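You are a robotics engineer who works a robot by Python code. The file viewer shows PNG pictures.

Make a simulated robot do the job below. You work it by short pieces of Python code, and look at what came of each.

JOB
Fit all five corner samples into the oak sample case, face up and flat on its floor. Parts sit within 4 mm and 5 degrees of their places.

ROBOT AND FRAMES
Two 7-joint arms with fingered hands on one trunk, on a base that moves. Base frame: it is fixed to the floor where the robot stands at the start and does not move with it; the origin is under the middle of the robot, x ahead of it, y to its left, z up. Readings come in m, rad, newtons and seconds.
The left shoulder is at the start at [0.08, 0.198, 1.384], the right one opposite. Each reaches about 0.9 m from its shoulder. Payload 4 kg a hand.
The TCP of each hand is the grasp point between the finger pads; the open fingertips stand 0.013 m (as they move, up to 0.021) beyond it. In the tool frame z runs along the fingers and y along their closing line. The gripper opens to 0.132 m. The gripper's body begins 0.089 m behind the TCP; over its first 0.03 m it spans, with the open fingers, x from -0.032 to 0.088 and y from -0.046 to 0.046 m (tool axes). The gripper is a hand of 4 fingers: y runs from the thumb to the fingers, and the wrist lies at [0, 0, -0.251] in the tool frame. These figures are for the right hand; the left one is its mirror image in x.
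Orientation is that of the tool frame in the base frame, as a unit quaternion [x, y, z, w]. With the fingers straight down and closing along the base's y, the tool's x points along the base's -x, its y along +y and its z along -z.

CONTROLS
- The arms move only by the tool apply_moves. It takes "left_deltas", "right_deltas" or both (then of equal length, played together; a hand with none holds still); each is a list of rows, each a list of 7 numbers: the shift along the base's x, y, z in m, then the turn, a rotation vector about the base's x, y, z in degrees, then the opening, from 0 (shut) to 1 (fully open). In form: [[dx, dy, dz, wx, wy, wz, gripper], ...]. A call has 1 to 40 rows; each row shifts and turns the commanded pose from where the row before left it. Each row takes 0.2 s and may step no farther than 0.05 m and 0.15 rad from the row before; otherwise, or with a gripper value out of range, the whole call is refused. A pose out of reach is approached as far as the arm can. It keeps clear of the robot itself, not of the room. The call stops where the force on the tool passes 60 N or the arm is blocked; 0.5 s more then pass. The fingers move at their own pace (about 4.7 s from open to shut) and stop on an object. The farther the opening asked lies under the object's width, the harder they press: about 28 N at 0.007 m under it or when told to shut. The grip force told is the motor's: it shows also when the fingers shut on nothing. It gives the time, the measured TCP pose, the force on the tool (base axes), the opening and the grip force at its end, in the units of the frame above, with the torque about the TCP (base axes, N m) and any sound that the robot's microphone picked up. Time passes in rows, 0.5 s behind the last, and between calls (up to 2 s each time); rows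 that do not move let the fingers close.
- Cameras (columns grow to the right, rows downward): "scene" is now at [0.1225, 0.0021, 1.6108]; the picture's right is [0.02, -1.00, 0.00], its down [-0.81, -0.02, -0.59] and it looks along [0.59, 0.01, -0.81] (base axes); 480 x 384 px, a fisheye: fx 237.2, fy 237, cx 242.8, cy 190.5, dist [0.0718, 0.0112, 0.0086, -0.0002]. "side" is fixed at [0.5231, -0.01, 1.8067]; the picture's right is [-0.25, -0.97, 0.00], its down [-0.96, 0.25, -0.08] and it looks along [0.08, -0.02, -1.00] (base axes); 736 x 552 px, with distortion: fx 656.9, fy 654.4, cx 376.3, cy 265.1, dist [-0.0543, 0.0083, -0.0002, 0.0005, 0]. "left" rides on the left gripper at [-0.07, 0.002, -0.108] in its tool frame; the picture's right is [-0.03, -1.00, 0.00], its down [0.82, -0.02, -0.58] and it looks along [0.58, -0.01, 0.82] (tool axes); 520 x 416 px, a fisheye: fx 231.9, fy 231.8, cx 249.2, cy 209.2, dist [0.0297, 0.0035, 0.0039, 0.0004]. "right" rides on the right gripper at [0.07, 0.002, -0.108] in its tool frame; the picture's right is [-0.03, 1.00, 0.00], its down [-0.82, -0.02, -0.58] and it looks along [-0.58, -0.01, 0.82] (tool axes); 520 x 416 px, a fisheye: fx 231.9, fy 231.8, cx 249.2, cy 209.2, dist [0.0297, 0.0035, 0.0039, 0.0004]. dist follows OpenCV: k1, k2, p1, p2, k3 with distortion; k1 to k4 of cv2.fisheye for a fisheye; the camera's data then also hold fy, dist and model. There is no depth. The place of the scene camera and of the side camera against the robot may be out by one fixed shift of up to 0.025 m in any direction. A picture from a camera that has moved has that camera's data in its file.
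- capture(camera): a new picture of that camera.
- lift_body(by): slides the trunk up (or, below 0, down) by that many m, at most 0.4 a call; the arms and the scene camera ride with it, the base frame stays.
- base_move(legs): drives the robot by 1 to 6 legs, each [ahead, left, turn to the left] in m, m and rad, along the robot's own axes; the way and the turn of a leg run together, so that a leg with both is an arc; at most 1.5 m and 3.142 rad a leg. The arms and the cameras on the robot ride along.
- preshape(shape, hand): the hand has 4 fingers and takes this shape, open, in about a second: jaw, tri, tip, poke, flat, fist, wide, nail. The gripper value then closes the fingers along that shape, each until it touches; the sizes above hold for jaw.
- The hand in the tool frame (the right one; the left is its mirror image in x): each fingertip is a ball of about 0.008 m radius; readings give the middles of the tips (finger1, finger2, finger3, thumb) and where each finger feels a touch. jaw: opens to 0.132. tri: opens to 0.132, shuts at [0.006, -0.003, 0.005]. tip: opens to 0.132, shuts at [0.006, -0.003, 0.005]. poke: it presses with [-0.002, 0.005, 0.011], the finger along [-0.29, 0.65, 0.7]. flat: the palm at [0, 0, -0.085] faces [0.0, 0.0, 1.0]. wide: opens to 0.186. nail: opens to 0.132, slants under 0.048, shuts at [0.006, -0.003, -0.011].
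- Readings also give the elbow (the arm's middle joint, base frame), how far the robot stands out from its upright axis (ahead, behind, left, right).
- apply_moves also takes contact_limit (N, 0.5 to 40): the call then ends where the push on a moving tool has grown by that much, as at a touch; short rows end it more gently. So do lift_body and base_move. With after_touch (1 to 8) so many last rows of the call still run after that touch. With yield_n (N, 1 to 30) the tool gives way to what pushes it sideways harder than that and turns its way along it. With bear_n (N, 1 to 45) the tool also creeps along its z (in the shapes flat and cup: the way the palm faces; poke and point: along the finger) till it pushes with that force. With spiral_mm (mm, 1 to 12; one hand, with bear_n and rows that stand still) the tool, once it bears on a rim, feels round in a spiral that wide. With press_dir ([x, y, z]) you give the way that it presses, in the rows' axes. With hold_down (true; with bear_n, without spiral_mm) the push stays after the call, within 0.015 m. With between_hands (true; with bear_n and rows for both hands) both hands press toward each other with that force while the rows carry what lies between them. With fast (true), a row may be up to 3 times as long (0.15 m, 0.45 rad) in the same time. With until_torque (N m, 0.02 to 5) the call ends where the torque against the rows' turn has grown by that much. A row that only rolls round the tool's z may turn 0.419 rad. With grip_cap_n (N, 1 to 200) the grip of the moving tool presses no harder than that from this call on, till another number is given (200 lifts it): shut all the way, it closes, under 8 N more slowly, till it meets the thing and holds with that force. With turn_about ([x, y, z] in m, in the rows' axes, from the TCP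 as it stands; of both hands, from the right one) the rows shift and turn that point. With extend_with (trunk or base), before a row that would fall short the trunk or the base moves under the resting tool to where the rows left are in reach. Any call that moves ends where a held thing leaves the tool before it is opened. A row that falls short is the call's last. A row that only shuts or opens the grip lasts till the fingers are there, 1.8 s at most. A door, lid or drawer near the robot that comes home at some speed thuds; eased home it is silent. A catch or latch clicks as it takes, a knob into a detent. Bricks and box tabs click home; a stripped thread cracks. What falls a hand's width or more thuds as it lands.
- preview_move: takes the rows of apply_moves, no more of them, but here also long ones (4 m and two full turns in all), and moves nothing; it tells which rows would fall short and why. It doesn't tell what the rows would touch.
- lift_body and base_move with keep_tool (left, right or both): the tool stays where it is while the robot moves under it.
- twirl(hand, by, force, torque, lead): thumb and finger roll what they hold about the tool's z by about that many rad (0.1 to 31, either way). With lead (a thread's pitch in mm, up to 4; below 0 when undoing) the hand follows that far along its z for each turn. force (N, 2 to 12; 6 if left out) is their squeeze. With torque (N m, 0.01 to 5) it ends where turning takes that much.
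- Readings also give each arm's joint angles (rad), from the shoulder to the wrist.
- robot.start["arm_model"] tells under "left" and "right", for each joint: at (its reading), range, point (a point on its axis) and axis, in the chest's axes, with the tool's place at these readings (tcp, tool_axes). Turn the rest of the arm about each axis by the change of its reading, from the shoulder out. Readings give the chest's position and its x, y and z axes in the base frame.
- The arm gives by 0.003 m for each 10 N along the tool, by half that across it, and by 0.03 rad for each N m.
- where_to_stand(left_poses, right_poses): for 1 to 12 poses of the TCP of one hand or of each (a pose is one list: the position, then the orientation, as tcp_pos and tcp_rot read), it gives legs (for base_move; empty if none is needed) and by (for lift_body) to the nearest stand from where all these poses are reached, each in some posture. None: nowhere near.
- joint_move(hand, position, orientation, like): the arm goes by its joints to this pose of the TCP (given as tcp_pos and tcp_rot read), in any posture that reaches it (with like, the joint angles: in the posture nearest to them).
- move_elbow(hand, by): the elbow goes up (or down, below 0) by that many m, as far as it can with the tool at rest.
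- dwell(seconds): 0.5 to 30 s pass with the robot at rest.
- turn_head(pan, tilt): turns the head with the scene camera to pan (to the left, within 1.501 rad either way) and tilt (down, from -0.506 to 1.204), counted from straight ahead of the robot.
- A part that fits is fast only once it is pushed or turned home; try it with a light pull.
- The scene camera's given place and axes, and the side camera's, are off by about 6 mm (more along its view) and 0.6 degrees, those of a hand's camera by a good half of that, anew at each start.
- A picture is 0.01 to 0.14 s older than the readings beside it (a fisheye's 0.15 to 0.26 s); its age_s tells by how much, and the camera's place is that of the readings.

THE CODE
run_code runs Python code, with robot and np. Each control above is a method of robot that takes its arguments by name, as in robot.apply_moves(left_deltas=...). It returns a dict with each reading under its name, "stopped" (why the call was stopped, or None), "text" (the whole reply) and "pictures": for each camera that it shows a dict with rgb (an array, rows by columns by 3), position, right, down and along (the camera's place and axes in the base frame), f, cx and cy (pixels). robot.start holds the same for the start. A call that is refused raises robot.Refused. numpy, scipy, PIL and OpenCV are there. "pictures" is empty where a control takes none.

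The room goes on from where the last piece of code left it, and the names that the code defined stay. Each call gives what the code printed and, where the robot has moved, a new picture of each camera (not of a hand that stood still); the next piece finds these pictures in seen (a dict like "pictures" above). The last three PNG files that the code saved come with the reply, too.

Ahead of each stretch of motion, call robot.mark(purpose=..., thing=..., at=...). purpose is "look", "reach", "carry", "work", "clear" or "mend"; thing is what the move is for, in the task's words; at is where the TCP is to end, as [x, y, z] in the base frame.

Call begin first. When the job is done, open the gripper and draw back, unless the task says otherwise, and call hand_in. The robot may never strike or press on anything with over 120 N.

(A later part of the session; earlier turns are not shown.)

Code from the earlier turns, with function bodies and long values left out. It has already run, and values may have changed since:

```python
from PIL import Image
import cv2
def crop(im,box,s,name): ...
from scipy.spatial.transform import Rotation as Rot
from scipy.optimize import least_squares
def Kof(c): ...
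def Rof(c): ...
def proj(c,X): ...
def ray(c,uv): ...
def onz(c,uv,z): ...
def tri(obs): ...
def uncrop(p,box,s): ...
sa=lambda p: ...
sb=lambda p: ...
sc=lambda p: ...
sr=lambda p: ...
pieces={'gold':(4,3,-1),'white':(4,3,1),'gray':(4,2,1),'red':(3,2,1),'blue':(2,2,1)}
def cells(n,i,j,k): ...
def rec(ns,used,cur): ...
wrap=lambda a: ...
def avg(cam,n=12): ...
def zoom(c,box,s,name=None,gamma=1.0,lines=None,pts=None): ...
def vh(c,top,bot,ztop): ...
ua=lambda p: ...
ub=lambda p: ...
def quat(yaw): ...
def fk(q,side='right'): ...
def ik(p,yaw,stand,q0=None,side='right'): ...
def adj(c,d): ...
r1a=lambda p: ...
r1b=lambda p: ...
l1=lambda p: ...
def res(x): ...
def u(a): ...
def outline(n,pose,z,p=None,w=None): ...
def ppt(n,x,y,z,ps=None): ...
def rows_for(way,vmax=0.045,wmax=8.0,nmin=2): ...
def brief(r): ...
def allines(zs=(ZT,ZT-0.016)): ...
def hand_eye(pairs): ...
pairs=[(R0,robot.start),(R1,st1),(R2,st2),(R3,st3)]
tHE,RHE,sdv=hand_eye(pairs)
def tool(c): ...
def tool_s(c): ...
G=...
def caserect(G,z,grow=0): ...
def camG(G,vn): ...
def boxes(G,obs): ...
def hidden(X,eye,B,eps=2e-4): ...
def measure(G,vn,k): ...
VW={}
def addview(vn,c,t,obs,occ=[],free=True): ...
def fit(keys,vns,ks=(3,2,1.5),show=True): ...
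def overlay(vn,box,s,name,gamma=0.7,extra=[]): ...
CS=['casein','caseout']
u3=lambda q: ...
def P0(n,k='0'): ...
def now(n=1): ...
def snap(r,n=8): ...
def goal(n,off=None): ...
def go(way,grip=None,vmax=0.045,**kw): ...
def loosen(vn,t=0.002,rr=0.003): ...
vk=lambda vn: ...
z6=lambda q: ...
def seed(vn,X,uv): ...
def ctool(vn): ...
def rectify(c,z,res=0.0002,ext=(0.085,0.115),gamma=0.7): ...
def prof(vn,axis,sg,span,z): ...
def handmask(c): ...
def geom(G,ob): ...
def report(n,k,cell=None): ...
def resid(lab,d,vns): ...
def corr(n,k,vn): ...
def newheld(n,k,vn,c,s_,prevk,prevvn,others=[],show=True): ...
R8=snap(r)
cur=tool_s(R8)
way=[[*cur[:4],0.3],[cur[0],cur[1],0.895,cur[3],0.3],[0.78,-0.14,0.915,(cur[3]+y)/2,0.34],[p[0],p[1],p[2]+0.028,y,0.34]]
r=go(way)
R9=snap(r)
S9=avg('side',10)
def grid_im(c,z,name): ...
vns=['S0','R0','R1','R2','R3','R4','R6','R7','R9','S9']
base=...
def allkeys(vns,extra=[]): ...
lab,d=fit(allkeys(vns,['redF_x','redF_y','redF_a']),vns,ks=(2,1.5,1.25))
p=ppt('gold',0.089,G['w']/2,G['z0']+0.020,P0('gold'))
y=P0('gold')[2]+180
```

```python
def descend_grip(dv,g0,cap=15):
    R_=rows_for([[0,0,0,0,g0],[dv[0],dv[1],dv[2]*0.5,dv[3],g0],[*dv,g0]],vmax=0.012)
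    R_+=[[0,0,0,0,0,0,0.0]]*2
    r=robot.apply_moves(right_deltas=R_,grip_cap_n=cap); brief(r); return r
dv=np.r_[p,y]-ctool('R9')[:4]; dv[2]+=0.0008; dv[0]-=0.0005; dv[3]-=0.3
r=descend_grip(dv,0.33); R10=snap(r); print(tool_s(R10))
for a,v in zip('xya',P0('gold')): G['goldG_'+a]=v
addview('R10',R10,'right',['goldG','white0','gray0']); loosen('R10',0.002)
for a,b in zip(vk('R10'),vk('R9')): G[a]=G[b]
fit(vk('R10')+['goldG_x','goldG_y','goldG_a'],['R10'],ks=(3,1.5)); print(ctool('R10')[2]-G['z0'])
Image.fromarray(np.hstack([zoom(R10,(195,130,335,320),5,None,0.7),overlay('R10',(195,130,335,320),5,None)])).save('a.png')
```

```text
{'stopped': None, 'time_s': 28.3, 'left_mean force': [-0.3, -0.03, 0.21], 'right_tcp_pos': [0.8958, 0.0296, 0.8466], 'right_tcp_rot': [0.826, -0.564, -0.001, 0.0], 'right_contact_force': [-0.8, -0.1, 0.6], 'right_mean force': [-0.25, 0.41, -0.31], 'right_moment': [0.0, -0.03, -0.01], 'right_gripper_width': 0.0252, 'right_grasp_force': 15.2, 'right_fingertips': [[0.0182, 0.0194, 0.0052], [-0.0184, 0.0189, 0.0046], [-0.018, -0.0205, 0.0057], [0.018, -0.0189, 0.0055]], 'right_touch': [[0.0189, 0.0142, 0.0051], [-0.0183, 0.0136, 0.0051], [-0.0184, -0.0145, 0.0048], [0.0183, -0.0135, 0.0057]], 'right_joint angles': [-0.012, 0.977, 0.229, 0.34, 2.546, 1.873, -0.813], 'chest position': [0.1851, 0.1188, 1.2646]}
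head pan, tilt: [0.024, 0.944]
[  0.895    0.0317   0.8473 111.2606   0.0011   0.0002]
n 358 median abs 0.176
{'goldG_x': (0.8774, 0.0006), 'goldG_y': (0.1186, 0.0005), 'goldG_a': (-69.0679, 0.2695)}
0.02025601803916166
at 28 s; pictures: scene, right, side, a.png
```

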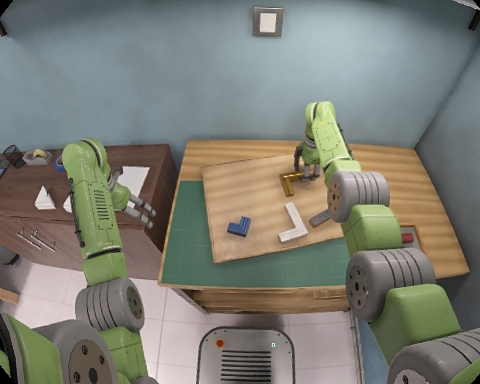

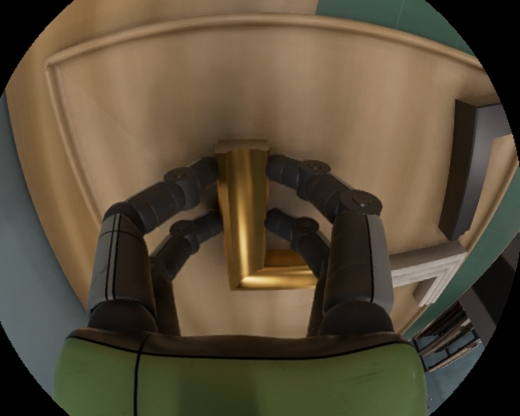

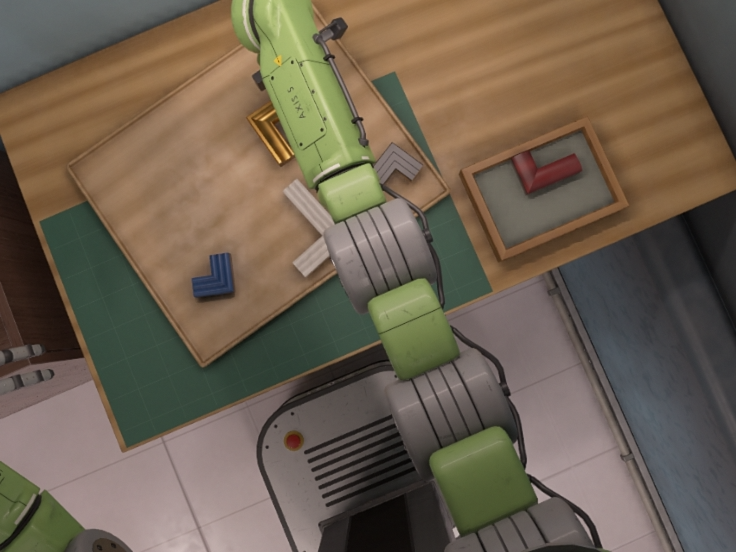

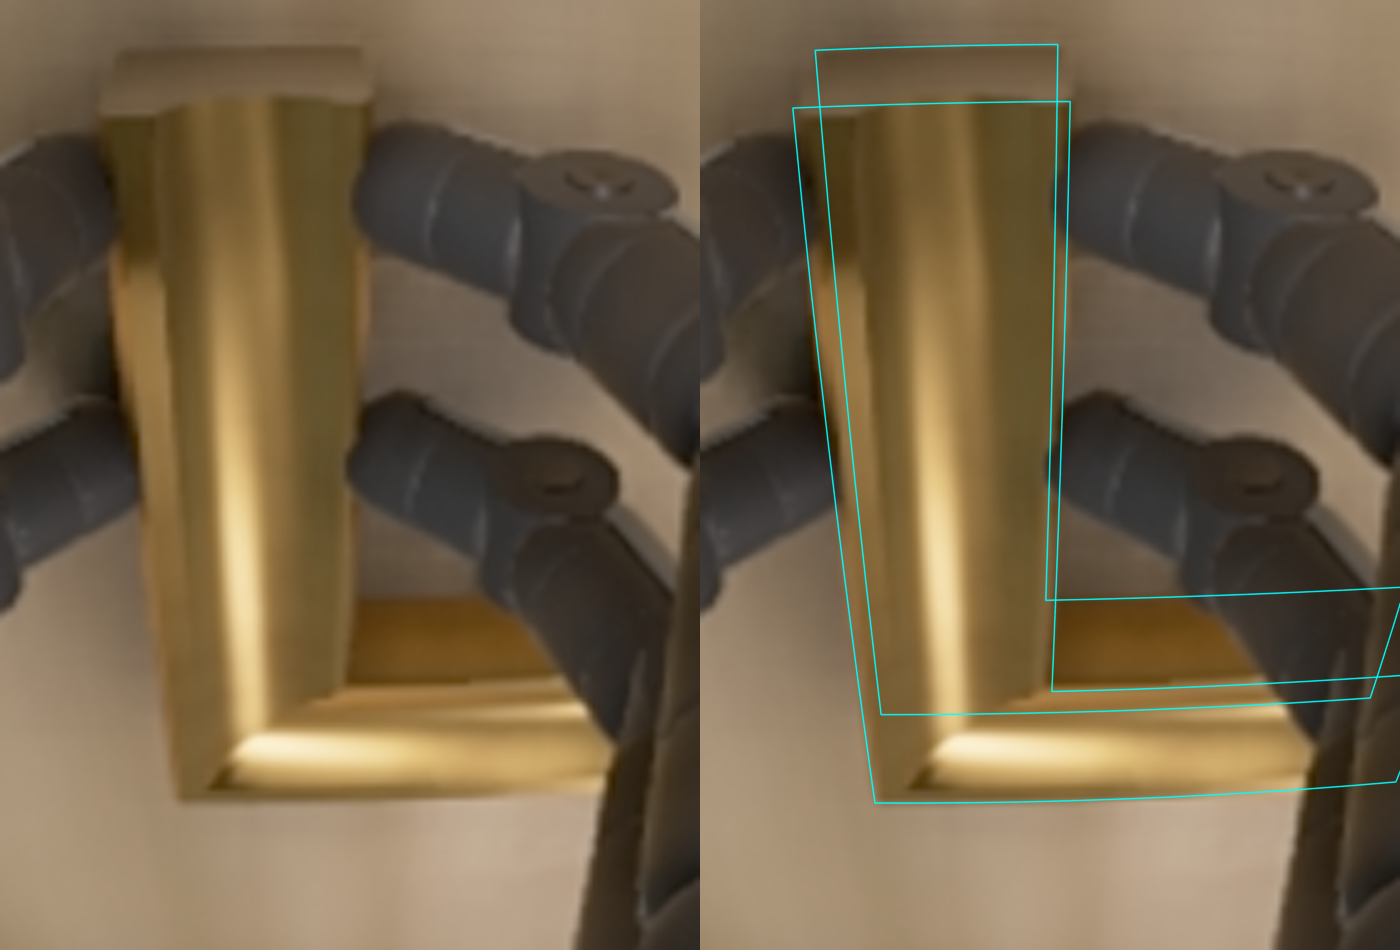

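```python
def corr(n,k,vn):
    ps=P0(n,k); gl=goal(n); t=ctool(vn); da=wrap(gl[2]-ps[2]); Rz=Rot.from_euler('z',da,degrees=True).as_matrix()[:2,:2]
    new=np.array(gl[:2])+Rz@(t[:2]-ps[:2]); return np.r_[new-t[:2],G['zf']-G.get(n+k+'_z',G['z0']),da]
G['goldG_x']-=0.0004; G['goldG_y']-=0.00015
cr=corr('gold','G','R10'); cur=ctool('R10')[:4]; tg=cur+cr; print(cr,tg)
robot.mark(purpose="carry",thing="gold corner sample",at=(tg[:3]+[0,0,0.004]).tolist())
way=[[*cur,0],[cur[0]-0.003,cur[1]-0.004,0.885,cur[3],0],[0.76,-0.18,0.918,(cur[3]+tg[3])/2,0],[tg[0],tg[1],tg[2]+0.030,tg[3],0]]
r=go(way,0.0); R11=snap(r); S11=avg('side',8); C11=avg('scene',8); print(tool_s(R11))
G['redF_x'],G['redF_y'],G['redF_a']=goal('red',(0.0004,-0.0003))
newheld('gold','H','11',R11,S11,'G','R10'); VW['R11']['occ']=['redF']; VW['S11']['occ']=['redF']
def pair(vn,box,s,name,gamma=0.7): Image.fromarray(np.hstack([zoom(VW[vn]['c'],box,s,None,gamma),overlay(vn,box,s,None,gamma)])).save(name)
overlay('R11',(170,90,490,330),4,'a.png'); pair('S11',(500,90,660,250),5,'b.png')
```

```text
[  -0.2529   -0.3968    0.0173 -102.1476] [ 0.6423 -0.3669  0.8638  9.1652]
20 rows
{'stopped': None, 'time_s': 33.2, 'right_tcp_pos': [0.6433, -0.3654, 0.8954], 'right_tcp_rot': [-0.083, 0.997, 0.0, 0.001], 'right_contact_force': [0.6, -0.1, -0.1], 'right_moment': [-0.03, 0.0, 0.0], 'right_gripper_width': 0.0252, 'right_grasp_force': 15.8, 'right_fingertips': [[0.0182, 0.0194, 0.0052], [-0.0184, 0.0189, 0.0046], [-0.018, -0.0205, 0.0057], [0.018, -0.0189, 0.0055]], 'right_touch': [[0.018, 0.0134, 0.0051], [-0.0174, 0.0138, 0.005], [-0.0187, -0.0149, 0.005], [0.0175, -0.0139, 0.005]], 'right_joint angles': [0.846, 0.007, 1.127, 0.838, 2.084, 2.595, -0.356], 'chest position': [0.1826, 0.1169, 1.2679]}
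head pan, tilt: [0.024, 0.944]
[ 0.6442 -0.3665  0.8955  9.4845  0.     -0.0004]
at 33 s; pictures: scene, right, side, a.png, b.png
```

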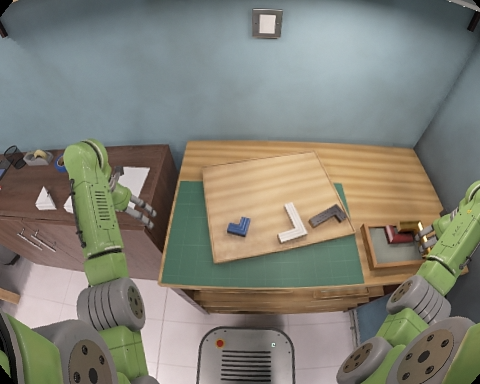

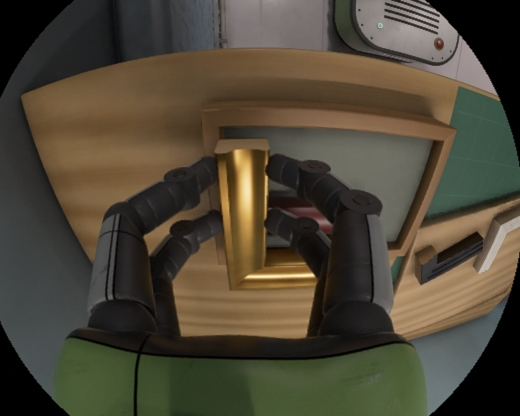

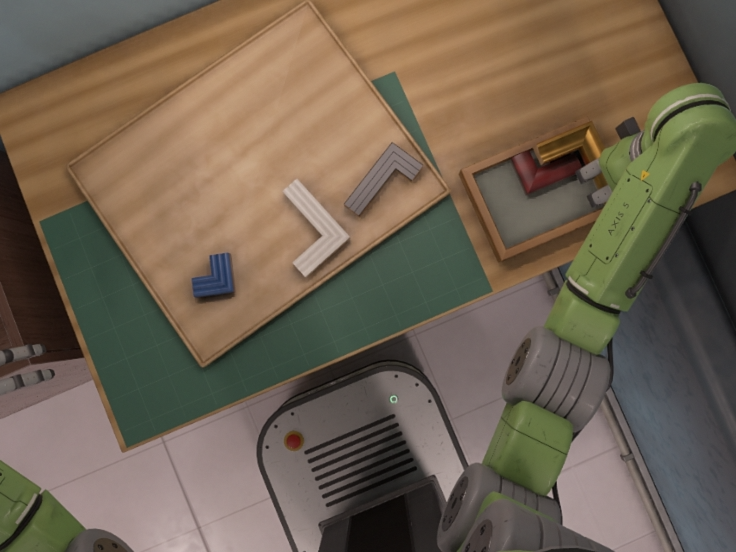

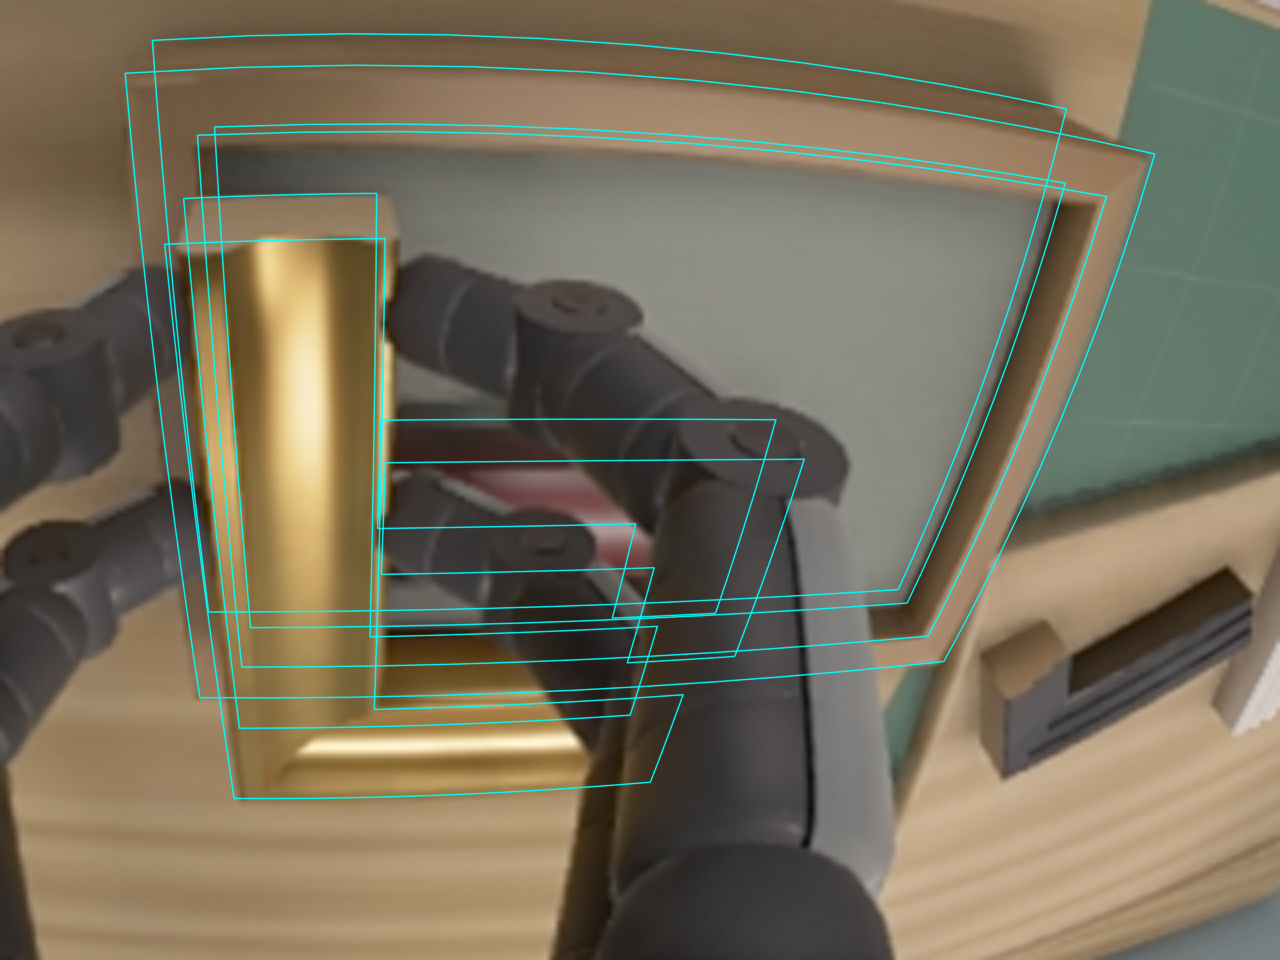

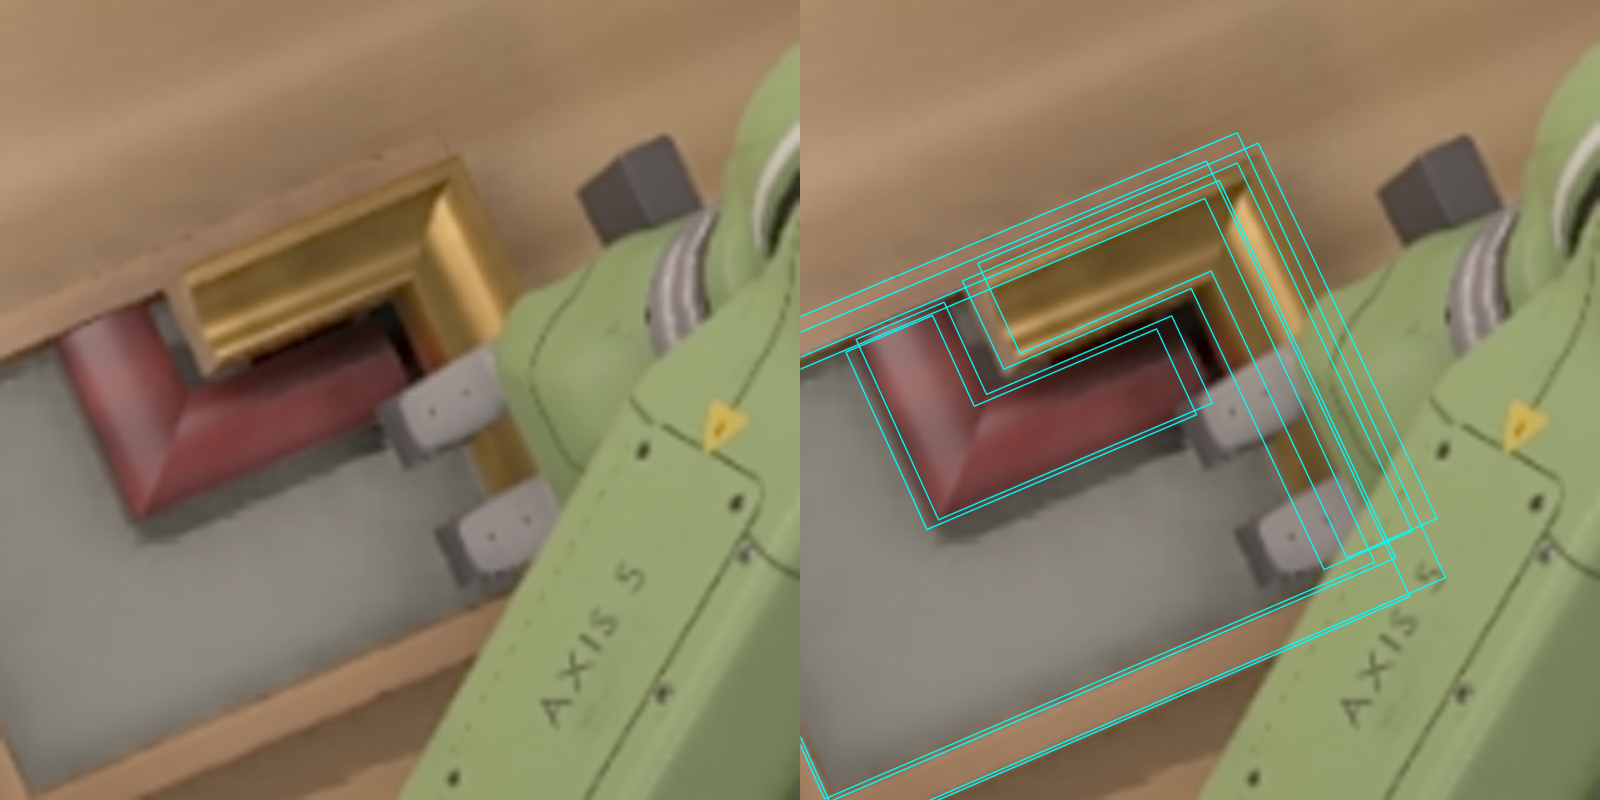

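```python
VW['R11']['obs']=CS+['gray0','white0']; VW['R11']['occ']=['redF','goldH']
lab,d=fit(vk('R11'),['R11'],ks=(3,1.5,1.25),show=False); resid(lab,d,['R11']); print(ctool('R11')-tool_s(R11))
vns+=['R11']
lab,d=fit(allkeys(vns),vns,ks=(1.5,1.25)); resid(lab,d,['R11']); print(ctool('R11')-tool_s(R11))
z10=lambda q:uncrop(q,(195,130),5)
def ptfit(n,k,obs,zprior=None):
    """obs: (view, (x,y,h) on the sample, pixel, sigma)"""
    ks=[n+k+'_'+a for a in 'xyaz']
    def f(x):
        o=[(proj(camG(G,vn),ppt(n,q[0],q[1],x[3]+q[2],x[:3]))[0]-uv)/sg for vn,q,uv,sg in obs]
        return np.r_[np.ravel(o),[(x[3]-zprior)/0.0005] if zprior else []]
    s=least_squares(f,[G[q] for q in ks],x_scale=[1e-3,1e-3,1,1e-3]); G.update(zip(ks,s.x)); print('res',s.fun.round(1)); report(n,k)
w=G['w']; l4=3*G['p']+w; l3=2*G['p']+w
gobs=[((l4,0,0),z10((118,54))),((l4,w,0),z10((362,48))),((l4,0,0.0205),z10((100,113))),((l4,w,0.0185),z10((374,103))),((0,0,0.021),z10((178,801))),((w,w,0.0185),z10((349,688)))]
ptfit('gold','H',[('R11',q,uv,0.6) for q,uv in gobs],ctool('R11')[2]-0.0203)
print(ctool('R11')[2]-G['goldH_z'])
pair('R11',(195,95,335,305),5,'a.png'); pair('S11',(520,110,620,200),8,'b.png')
```

```text
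('R11', 'casein', 0, 0, 4) 0.26; ('R11', 'casein', 1, 1, 3) -0.19; ('R11', 'casein', 2, 0, 43) 0.02; ('R11', 'casein', 2, 1, 37) 0.1; ('R11', 'casein', 3, 0, 105) 0.29; ('R11', 'caseout', 0, 0, 20) 0.07; ('R11', 'caseout', 2, 0, 54) 0.03; ('R11', 'caseout', 3, 0, 103) -0.41; ('R11', 'caseout', 3, 1, 42) -0.14; ('R11', 'gray0', 0, 0, 28) 0.37; ('R11', 'gray0', 1, 0, 4) 0.63; ('R11', 'gray0', 2, 0, 7) -0.22; ('R11', 'gray0', 2, 1, 23) 0.18; ('R11', 'gray0', 3, 0, 5) 1.19; ('R11', 'gray0', 4, 0, 8) -0.14; ('R11', 'gray0', 4, 1, 6) -0.18; ('R11', 'white0', 0, 0, 24) 0.36; ('R11', 'white0', 0, 1, 13) 0.06; ('R11', 'white0', 1, 0, 4) -0.72; ('R11', 'white0', 2, 0, 19) -0.82; ('R11', 'white0', 3, 0, 2) -0.42; ('R11', 'white0', 5, 0, 6) 0.04; ('R11', 'white0', 5, 1, 3) -0.53; 
[-0.0024  0.0008  0.0017 -0.1739  0.0008 -0.0046]
n 5349 median abs 0.137
{'p': (0.0302, 0.0001), 'w': (0.0286, 0.0001), 'z0': (0.8265, 0.0011), 'cx': (0.6594, 0.0003), 'cy': (-0.2865, 0.0003), 'ca': (8.7641, 0.0889), 'ci': (0.1242, 0.0002), 'cj': (0.1836, 0.0004), 'ct': (0.0113, 0.0001), 'zr': (0.855, 0.0011), 'zf': (0.8432, 0.0011), 'ztab': (0.8233, 0.0012), 'h_gold': (0.0193, 0.0002), 'h_white': (0.0186, 0.0002), 'h_gray': (0.0213, 0.0002), 'h_red': (0.0157, 0.0003), 'h_blue': (0.0194, 0.0005), 'gold0_x': (0.8759, 0.0007), 'gold0_y': (0.1189, 0.0006), 'gold0_a': (-68.6289, 0.138), 'white0_x': (0.6614, 0.0005), 'white0_y': (0.0106, 0.0004), 'white0_a': (27.6523, 0.1756), 'gray0_x': (0.7846, 0.0005), 'gray0_y': (-0.0856, 0.0005), 'gray0_a': (128.1171, 0.2008), 'red0_x': (0.7779, 0.0008), 'red0_y': (0.291, 0.0008), 'red0_a': (-138.335, 0.1621), 'blue0_x': (0.6258, 0.0006), 'blue0_y': (0.1978, 0.0006), 'blue0_a': (-6.6, 0.1655), 'side0': (-0.0064, 0.003), 'side1': (-0.0097, 0.0033), 'side2': (-0.0014, 0.0015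), 'side3': (0.0015, 0.0034), 'side4': (-0.0087, 0.0029), 'side5': (-0.0015, 0.0013), 'right0': (0.0035, 0.0004), 'right1': (0.0003, 0.0004), 'right2': (-0.0027, 0.0009), 'right3': (0.0003, 0.0013), 'right4': (-0.0001, 0.0014), 'right5': (0.0015, 0.0015)}
('R11', 'casein', 0, 0, 4) -0.0; ('R11', 'casein', 1, 1, 3) -0.05; ('R11', 'casein', 2, 0, 43) -0.01; ('R11', 'casein', 2, 1, 37) 0.06; ('R11', 'casein', 3, 0, 105) 0.22; ('R11', 'caseout', 0, 0, 20) -0.0; ('R11', 'caseout', 2, 0, 54) 0.02; ('R11', 'caseout', 3, 0, 107) -0.38; ('R11', 'caseout', 3, 1, 43) -0.06; ('R11', 'gray0', 0, 0, 28) 0.29; ('R11', 'gray0', 1, 0, 4) 0.61; ('R11', 'gray0', 2, 0, 14) 0.03; ('R11', 'gray0', 2, 1, 23) 0.11; ('R11', 'gray0', 3, 0, 4) 1.23; ('R11', 'gray0', 4, 0, 8) -0.24; ('R11', 'gray0', 4, 1, 6) -0.36; ('R11', 'white0', 0, 0, 24) 0.16; ('R11', 'white0', 0, 1, 13) 0.01; ('R11', 'white0', 1, 0, 4) -0.61; ('R11', 'white0', 2, 0, 19) -0.68; ('R11', 'white0', 3, 0, 2) -0.3; ('R11', 'white0', 5, 0, 6) -0.12; ('R11', 'white0', 5, 1, 3) -0.55; 
[-0.0023  0.0017  0.0008 -0.1222  0.0007 -0.002 ]
res [ 1.  -0.7 -0.  -0.1 -0.8  0.4 -0.  -0.2 -1.1  2.4  1.  -0.7 -1.2]
goldH {'corner': (0.86, 0.54), 'long': (0.86, 0.65), 'short': (0.94, 0.54)} angle -0.06 over floor 32.2
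0.02092059269604729
at 33 s; pictures: a.png, b.png
```

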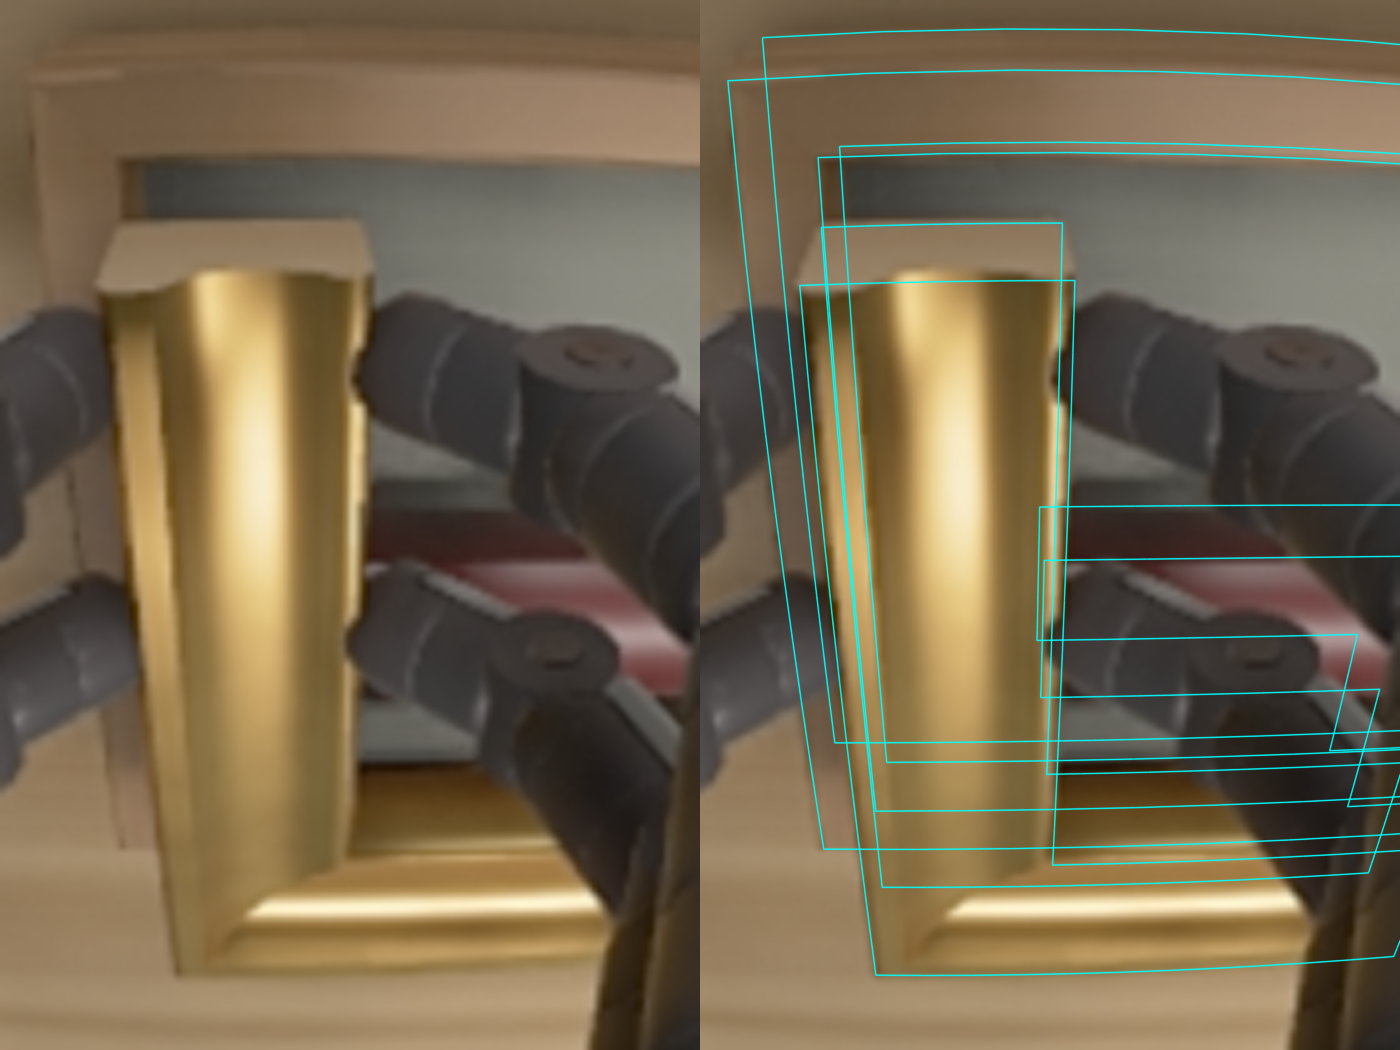

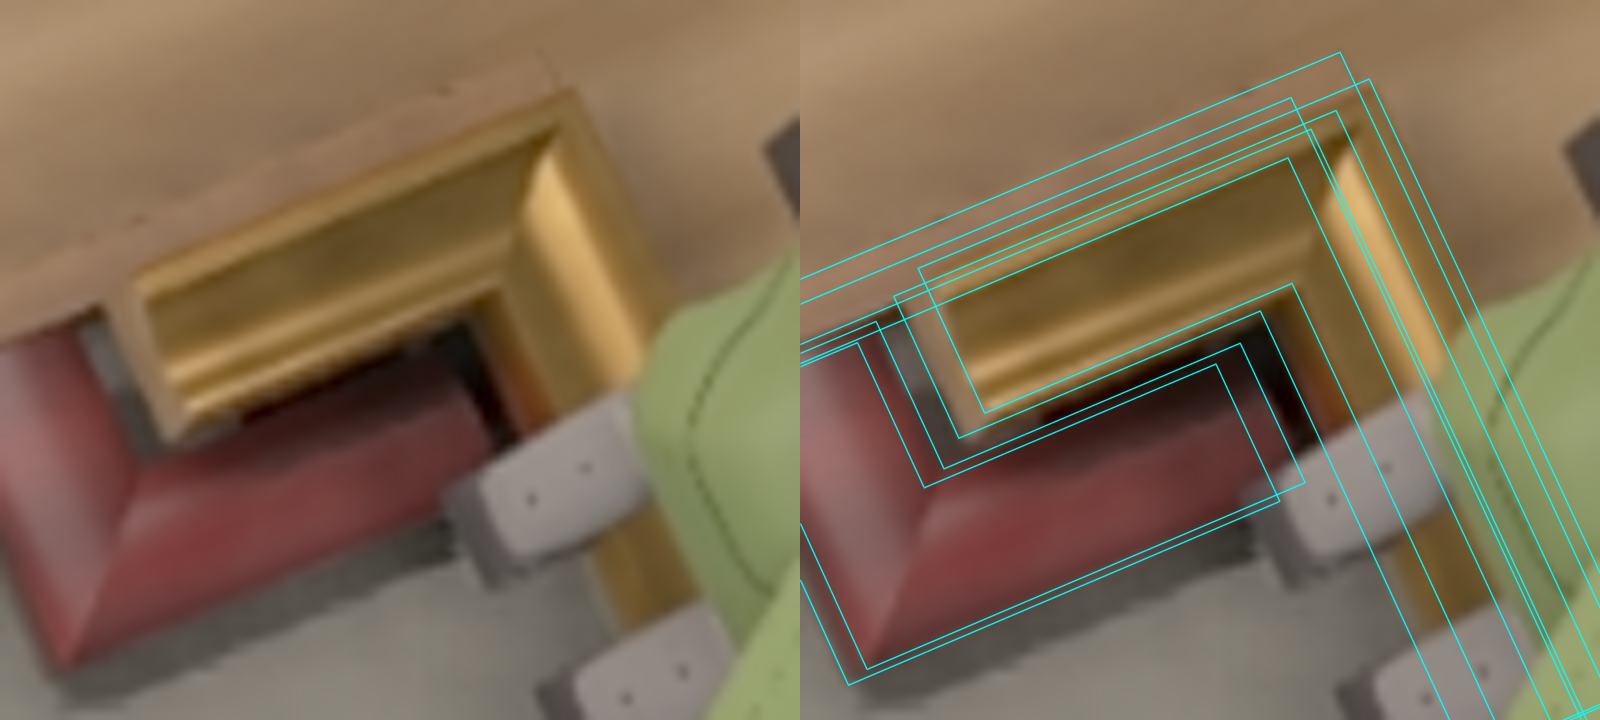

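```python
def lower(di,dj,da,fast,slow,lim=2.5):
    dd=di*u(G['ca'])+dj*u(G['ca']+90); n=max(2,int(np.ceil(fast/0.0035)))
    rows=[[dd[0]*(k<2)/2,dd[1]*(k<2)/2,-fast/n,0,0,da*(k<2)/2,0] for k in range(n)]+[[0,0,-0.00125,0,0,0,0]]*int(np.ceil(slow/0.00125))
    r=robot.apply_moves(right_deltas=[[float(x) for x in q] for q in rows],contact_limit=lim); brief(r); return r
r=lower(0.0003,-0.0005,0,0.023,0.008)
R12=snap(r); S12=avg('side',8); print(tool_s(R12)-tool_s(R11))
newheld('gold','J','12',R12,S12,'H','R11'); VW['R12']['obs']=CS[:]; VW['R12']['occ']=['redF','goldJ']; VW['S12']['occ']=['redF']
for a,b in zip(vk('R12'),vk('R11')): G[a]=G[b]
fit(vk('R12'),['R12'],ks=(2,1.25),show=False)
ptfit('gold','J',[('R12',q,uv,0.6) for q,uv in gobs],ctool('R12')[2]-0.0203)
pair('R12',(185,95,335,315),5,'a.png'); pair('S12',(505,110,620,210),7,'b.png')
```

```text
{'stopped': "stopped in row 13 (right hand): the force on the tool changed by as much as was asked; the commanded pose now lies on the row's line, as far along as the tool got", 'time_s': 36.2, 'right_tcp_pos': [0.6444, -0.3665, 0.8689], 'right_tcp_rot': [-0.083, 0.997, 0.0, 0.001], 'right_contact_force': [-1.0, -0.1, 0.0], 'right_moment': [-0.01, 0.05, 0.0], 'right_gripper_width': 0.025, 'right_grasp_force': 14.5, 'right_fingertips': [[0.0182, 0.0194, 0.0052], [-0.0184, 0.0189, 0.0046], [-0.018, -0.0205, 0.0057], [0.018, -0.0189, 0.0055]], 'right_touch': [[0.0182, 0.0141, 0.0051], [-0.0181, 0.0142, 0.0053], [-0.0178, -0.0146, 0.005], [0.018, -0.0136, 0.0048]], 'right_joint angles': [0.846, 0.017, 1.019, 0.897, 2.155, 2.505, -0.284], 'chest position': [0.1826, 0.117, 1.2679]}
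stopped in row 13 (right hand): the force on the tool changed by as much as was asked; the commanded pose now lies on the row's line, as far along as the tool got
[-0.0001  0.0004 -0.0284 -0.057  -0.0009  0.0001]
res [ 0.9 -0.6 -0.1 -0.2 -0.7  0.5  0.  -0.2 -1.1  2.5  0.9 -0.8 -1.3]
goldJ {'corner': (2.34, 2.36), 'long': (2.34, 2.22), 'short': (2.23, 2.36)} angle 0.08 over floor 3.1
at 36 s; pictures: scene, right, side, a.png, b.png
```

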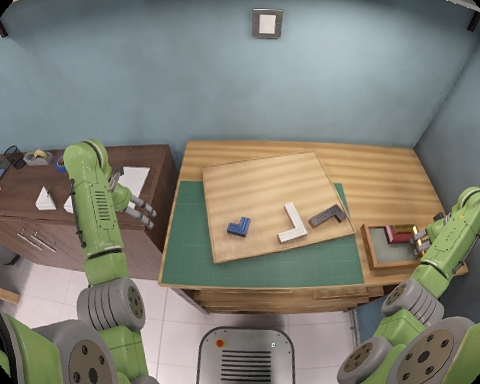

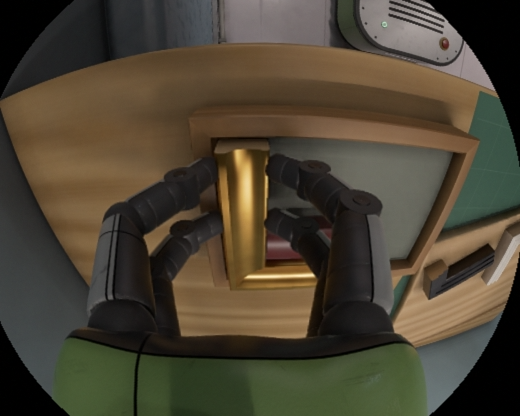

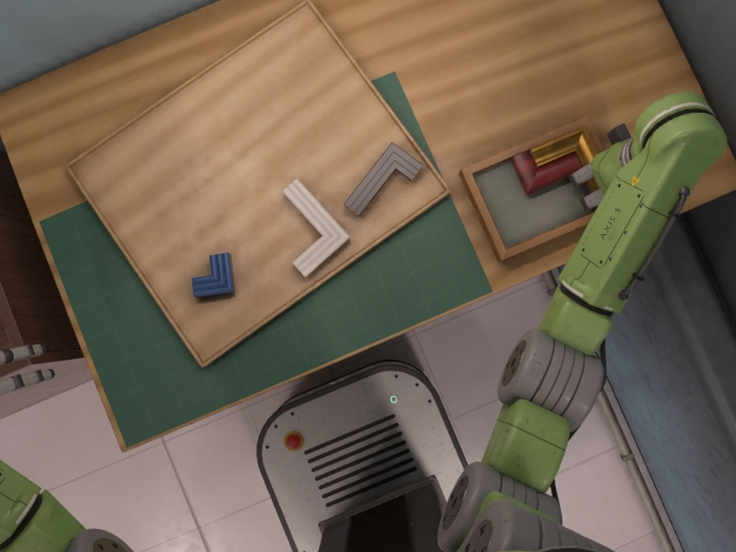

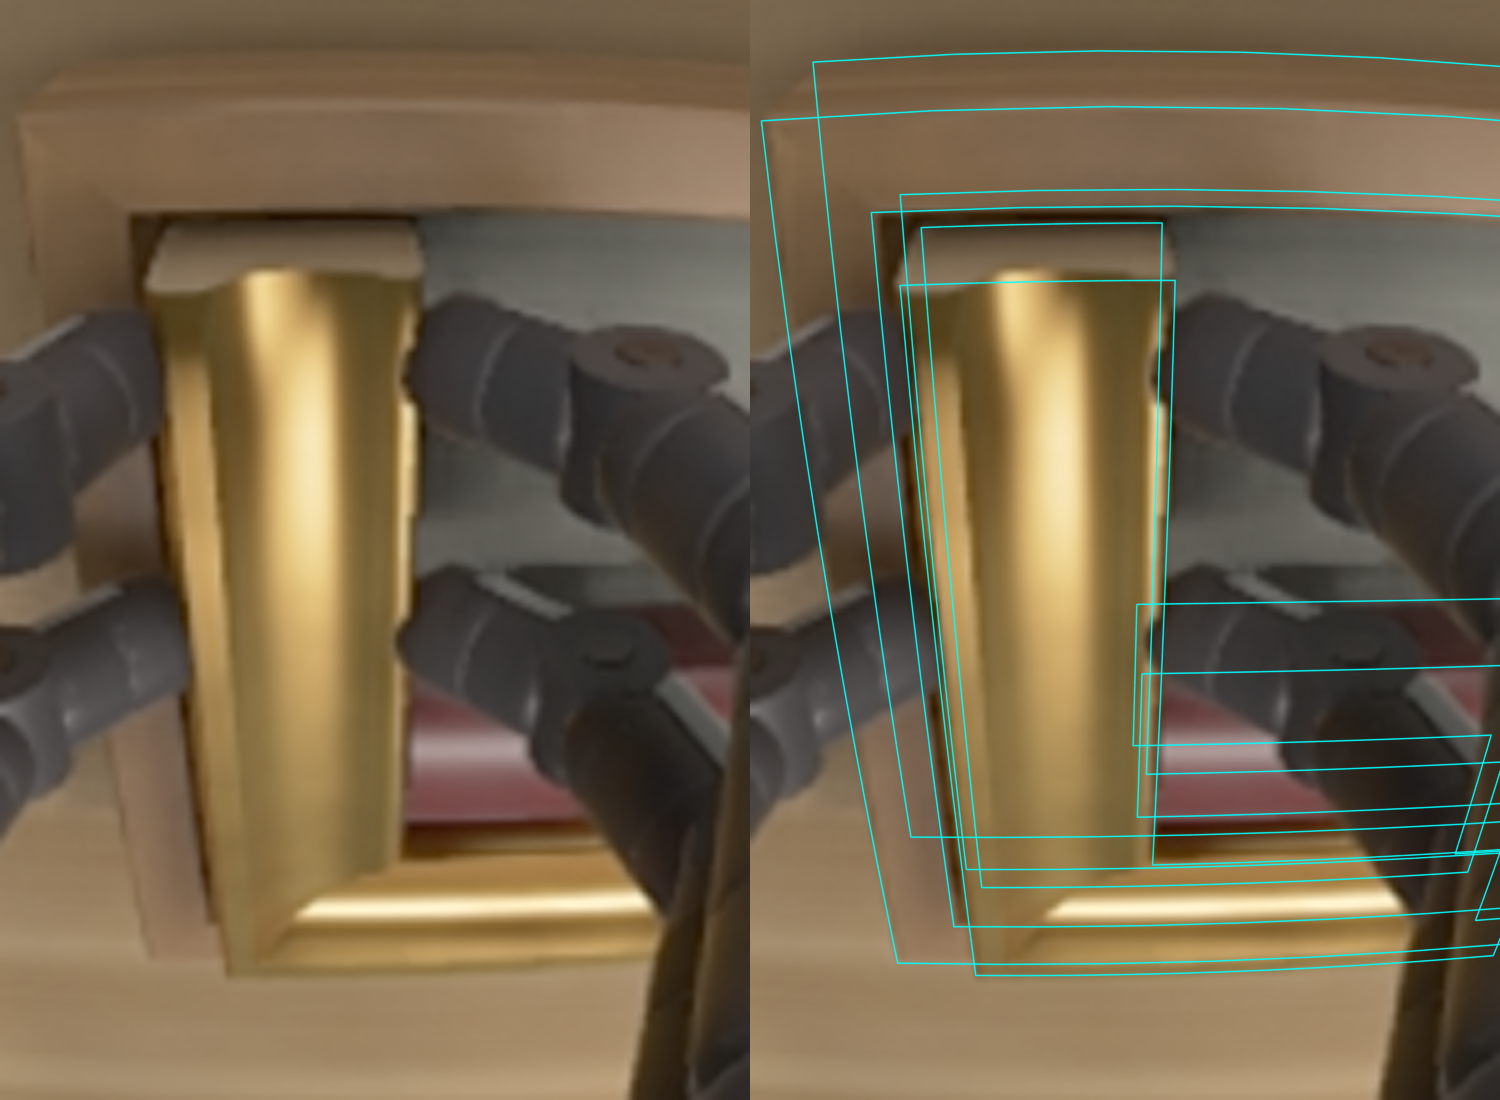

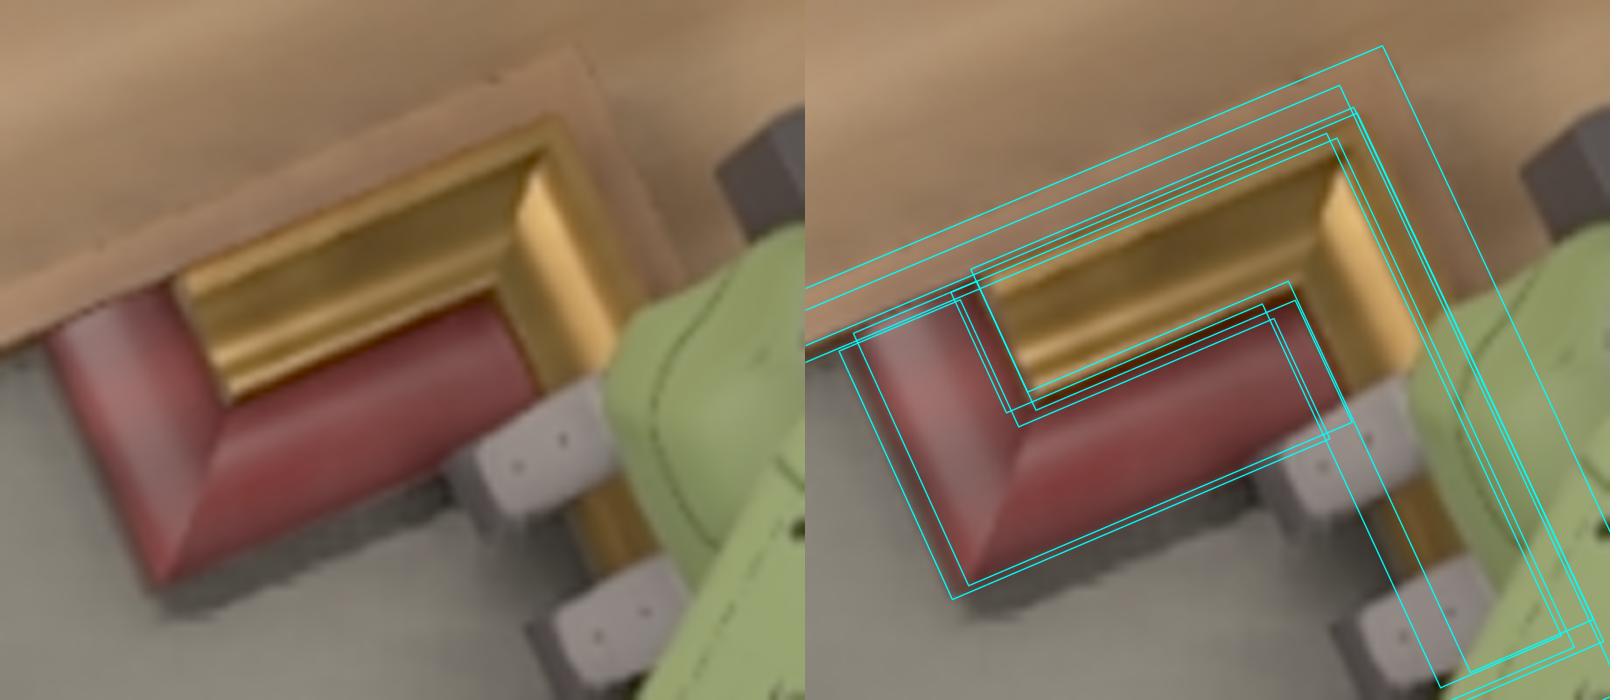

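```python
dd=-0.0011*u(G['ca']+90)
r=robot.apply_moves(right_deltas=[[float(dd[0]),float(dd[1]),0,0,0,0,0]])
robot.mark(purpose="clear",thing="gold corner sample",at=(tool_s(R12)[:3]+[0,0,0.04]).tolist())
r=robot.apply_moves(right_deltas=[[0,0,0,0,0,0,0.28]]); brief(r)
R13=snap(r); S13=avg('side',8); print(tool_s(R13)-tool_s(R12))
Image.fromarray(np.hstack([zoom(R12,(185,95,335,315),5,None,0.7),zoom(R13,(185,95,335,315),5,None,0.7)])).save('a.png')
Image.fromarray(np.hstack([zoom(S12,(505,110,620,210),7,None,0.7),zoom(S13,(505,110,620,210),7,None,0.7)])).save('b.png')
```

```text
{'stopped': None, 'time_s': 37.7, 'left_mean force': [-0.02, -0.13, -0.32], 'right_tcp_pos': [0.6456, -0.3655, 0.868], 'right_tcp_rot': [-0.083, 0.997, 0.001, 0.001], 'right_contact_force': [-0.9, 0.2, -0.9], 'right_mean force': [-0.4, 0.09, -0.06], 'right_moment': [0.03, -0.04, -0.01], 'right_gripper_width': 0.0349, 'right_grasp_force': 0.0, 'right_fingertips': [[0.0183, 0.026, 0.0052], [-0.0172, 0.0253, 0.0063], [-0.0173, -0.0253, 0.005], [0.0177, -0.0244, 0.0055]], 'right_joint angles': [0.846, 0.023, 1.016, 0.894, 2.157, 2.505, -0.284], 'chest position': [0.1826, 0.117, 1.2679]}
head pan, tilt: [0.024, 0.944]
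[ 0.0007 -0.0019  0.0015  0.0367  0.0029 -0.0002]
at 38 s; pictures: scene, right, side, a.png, b.png
```

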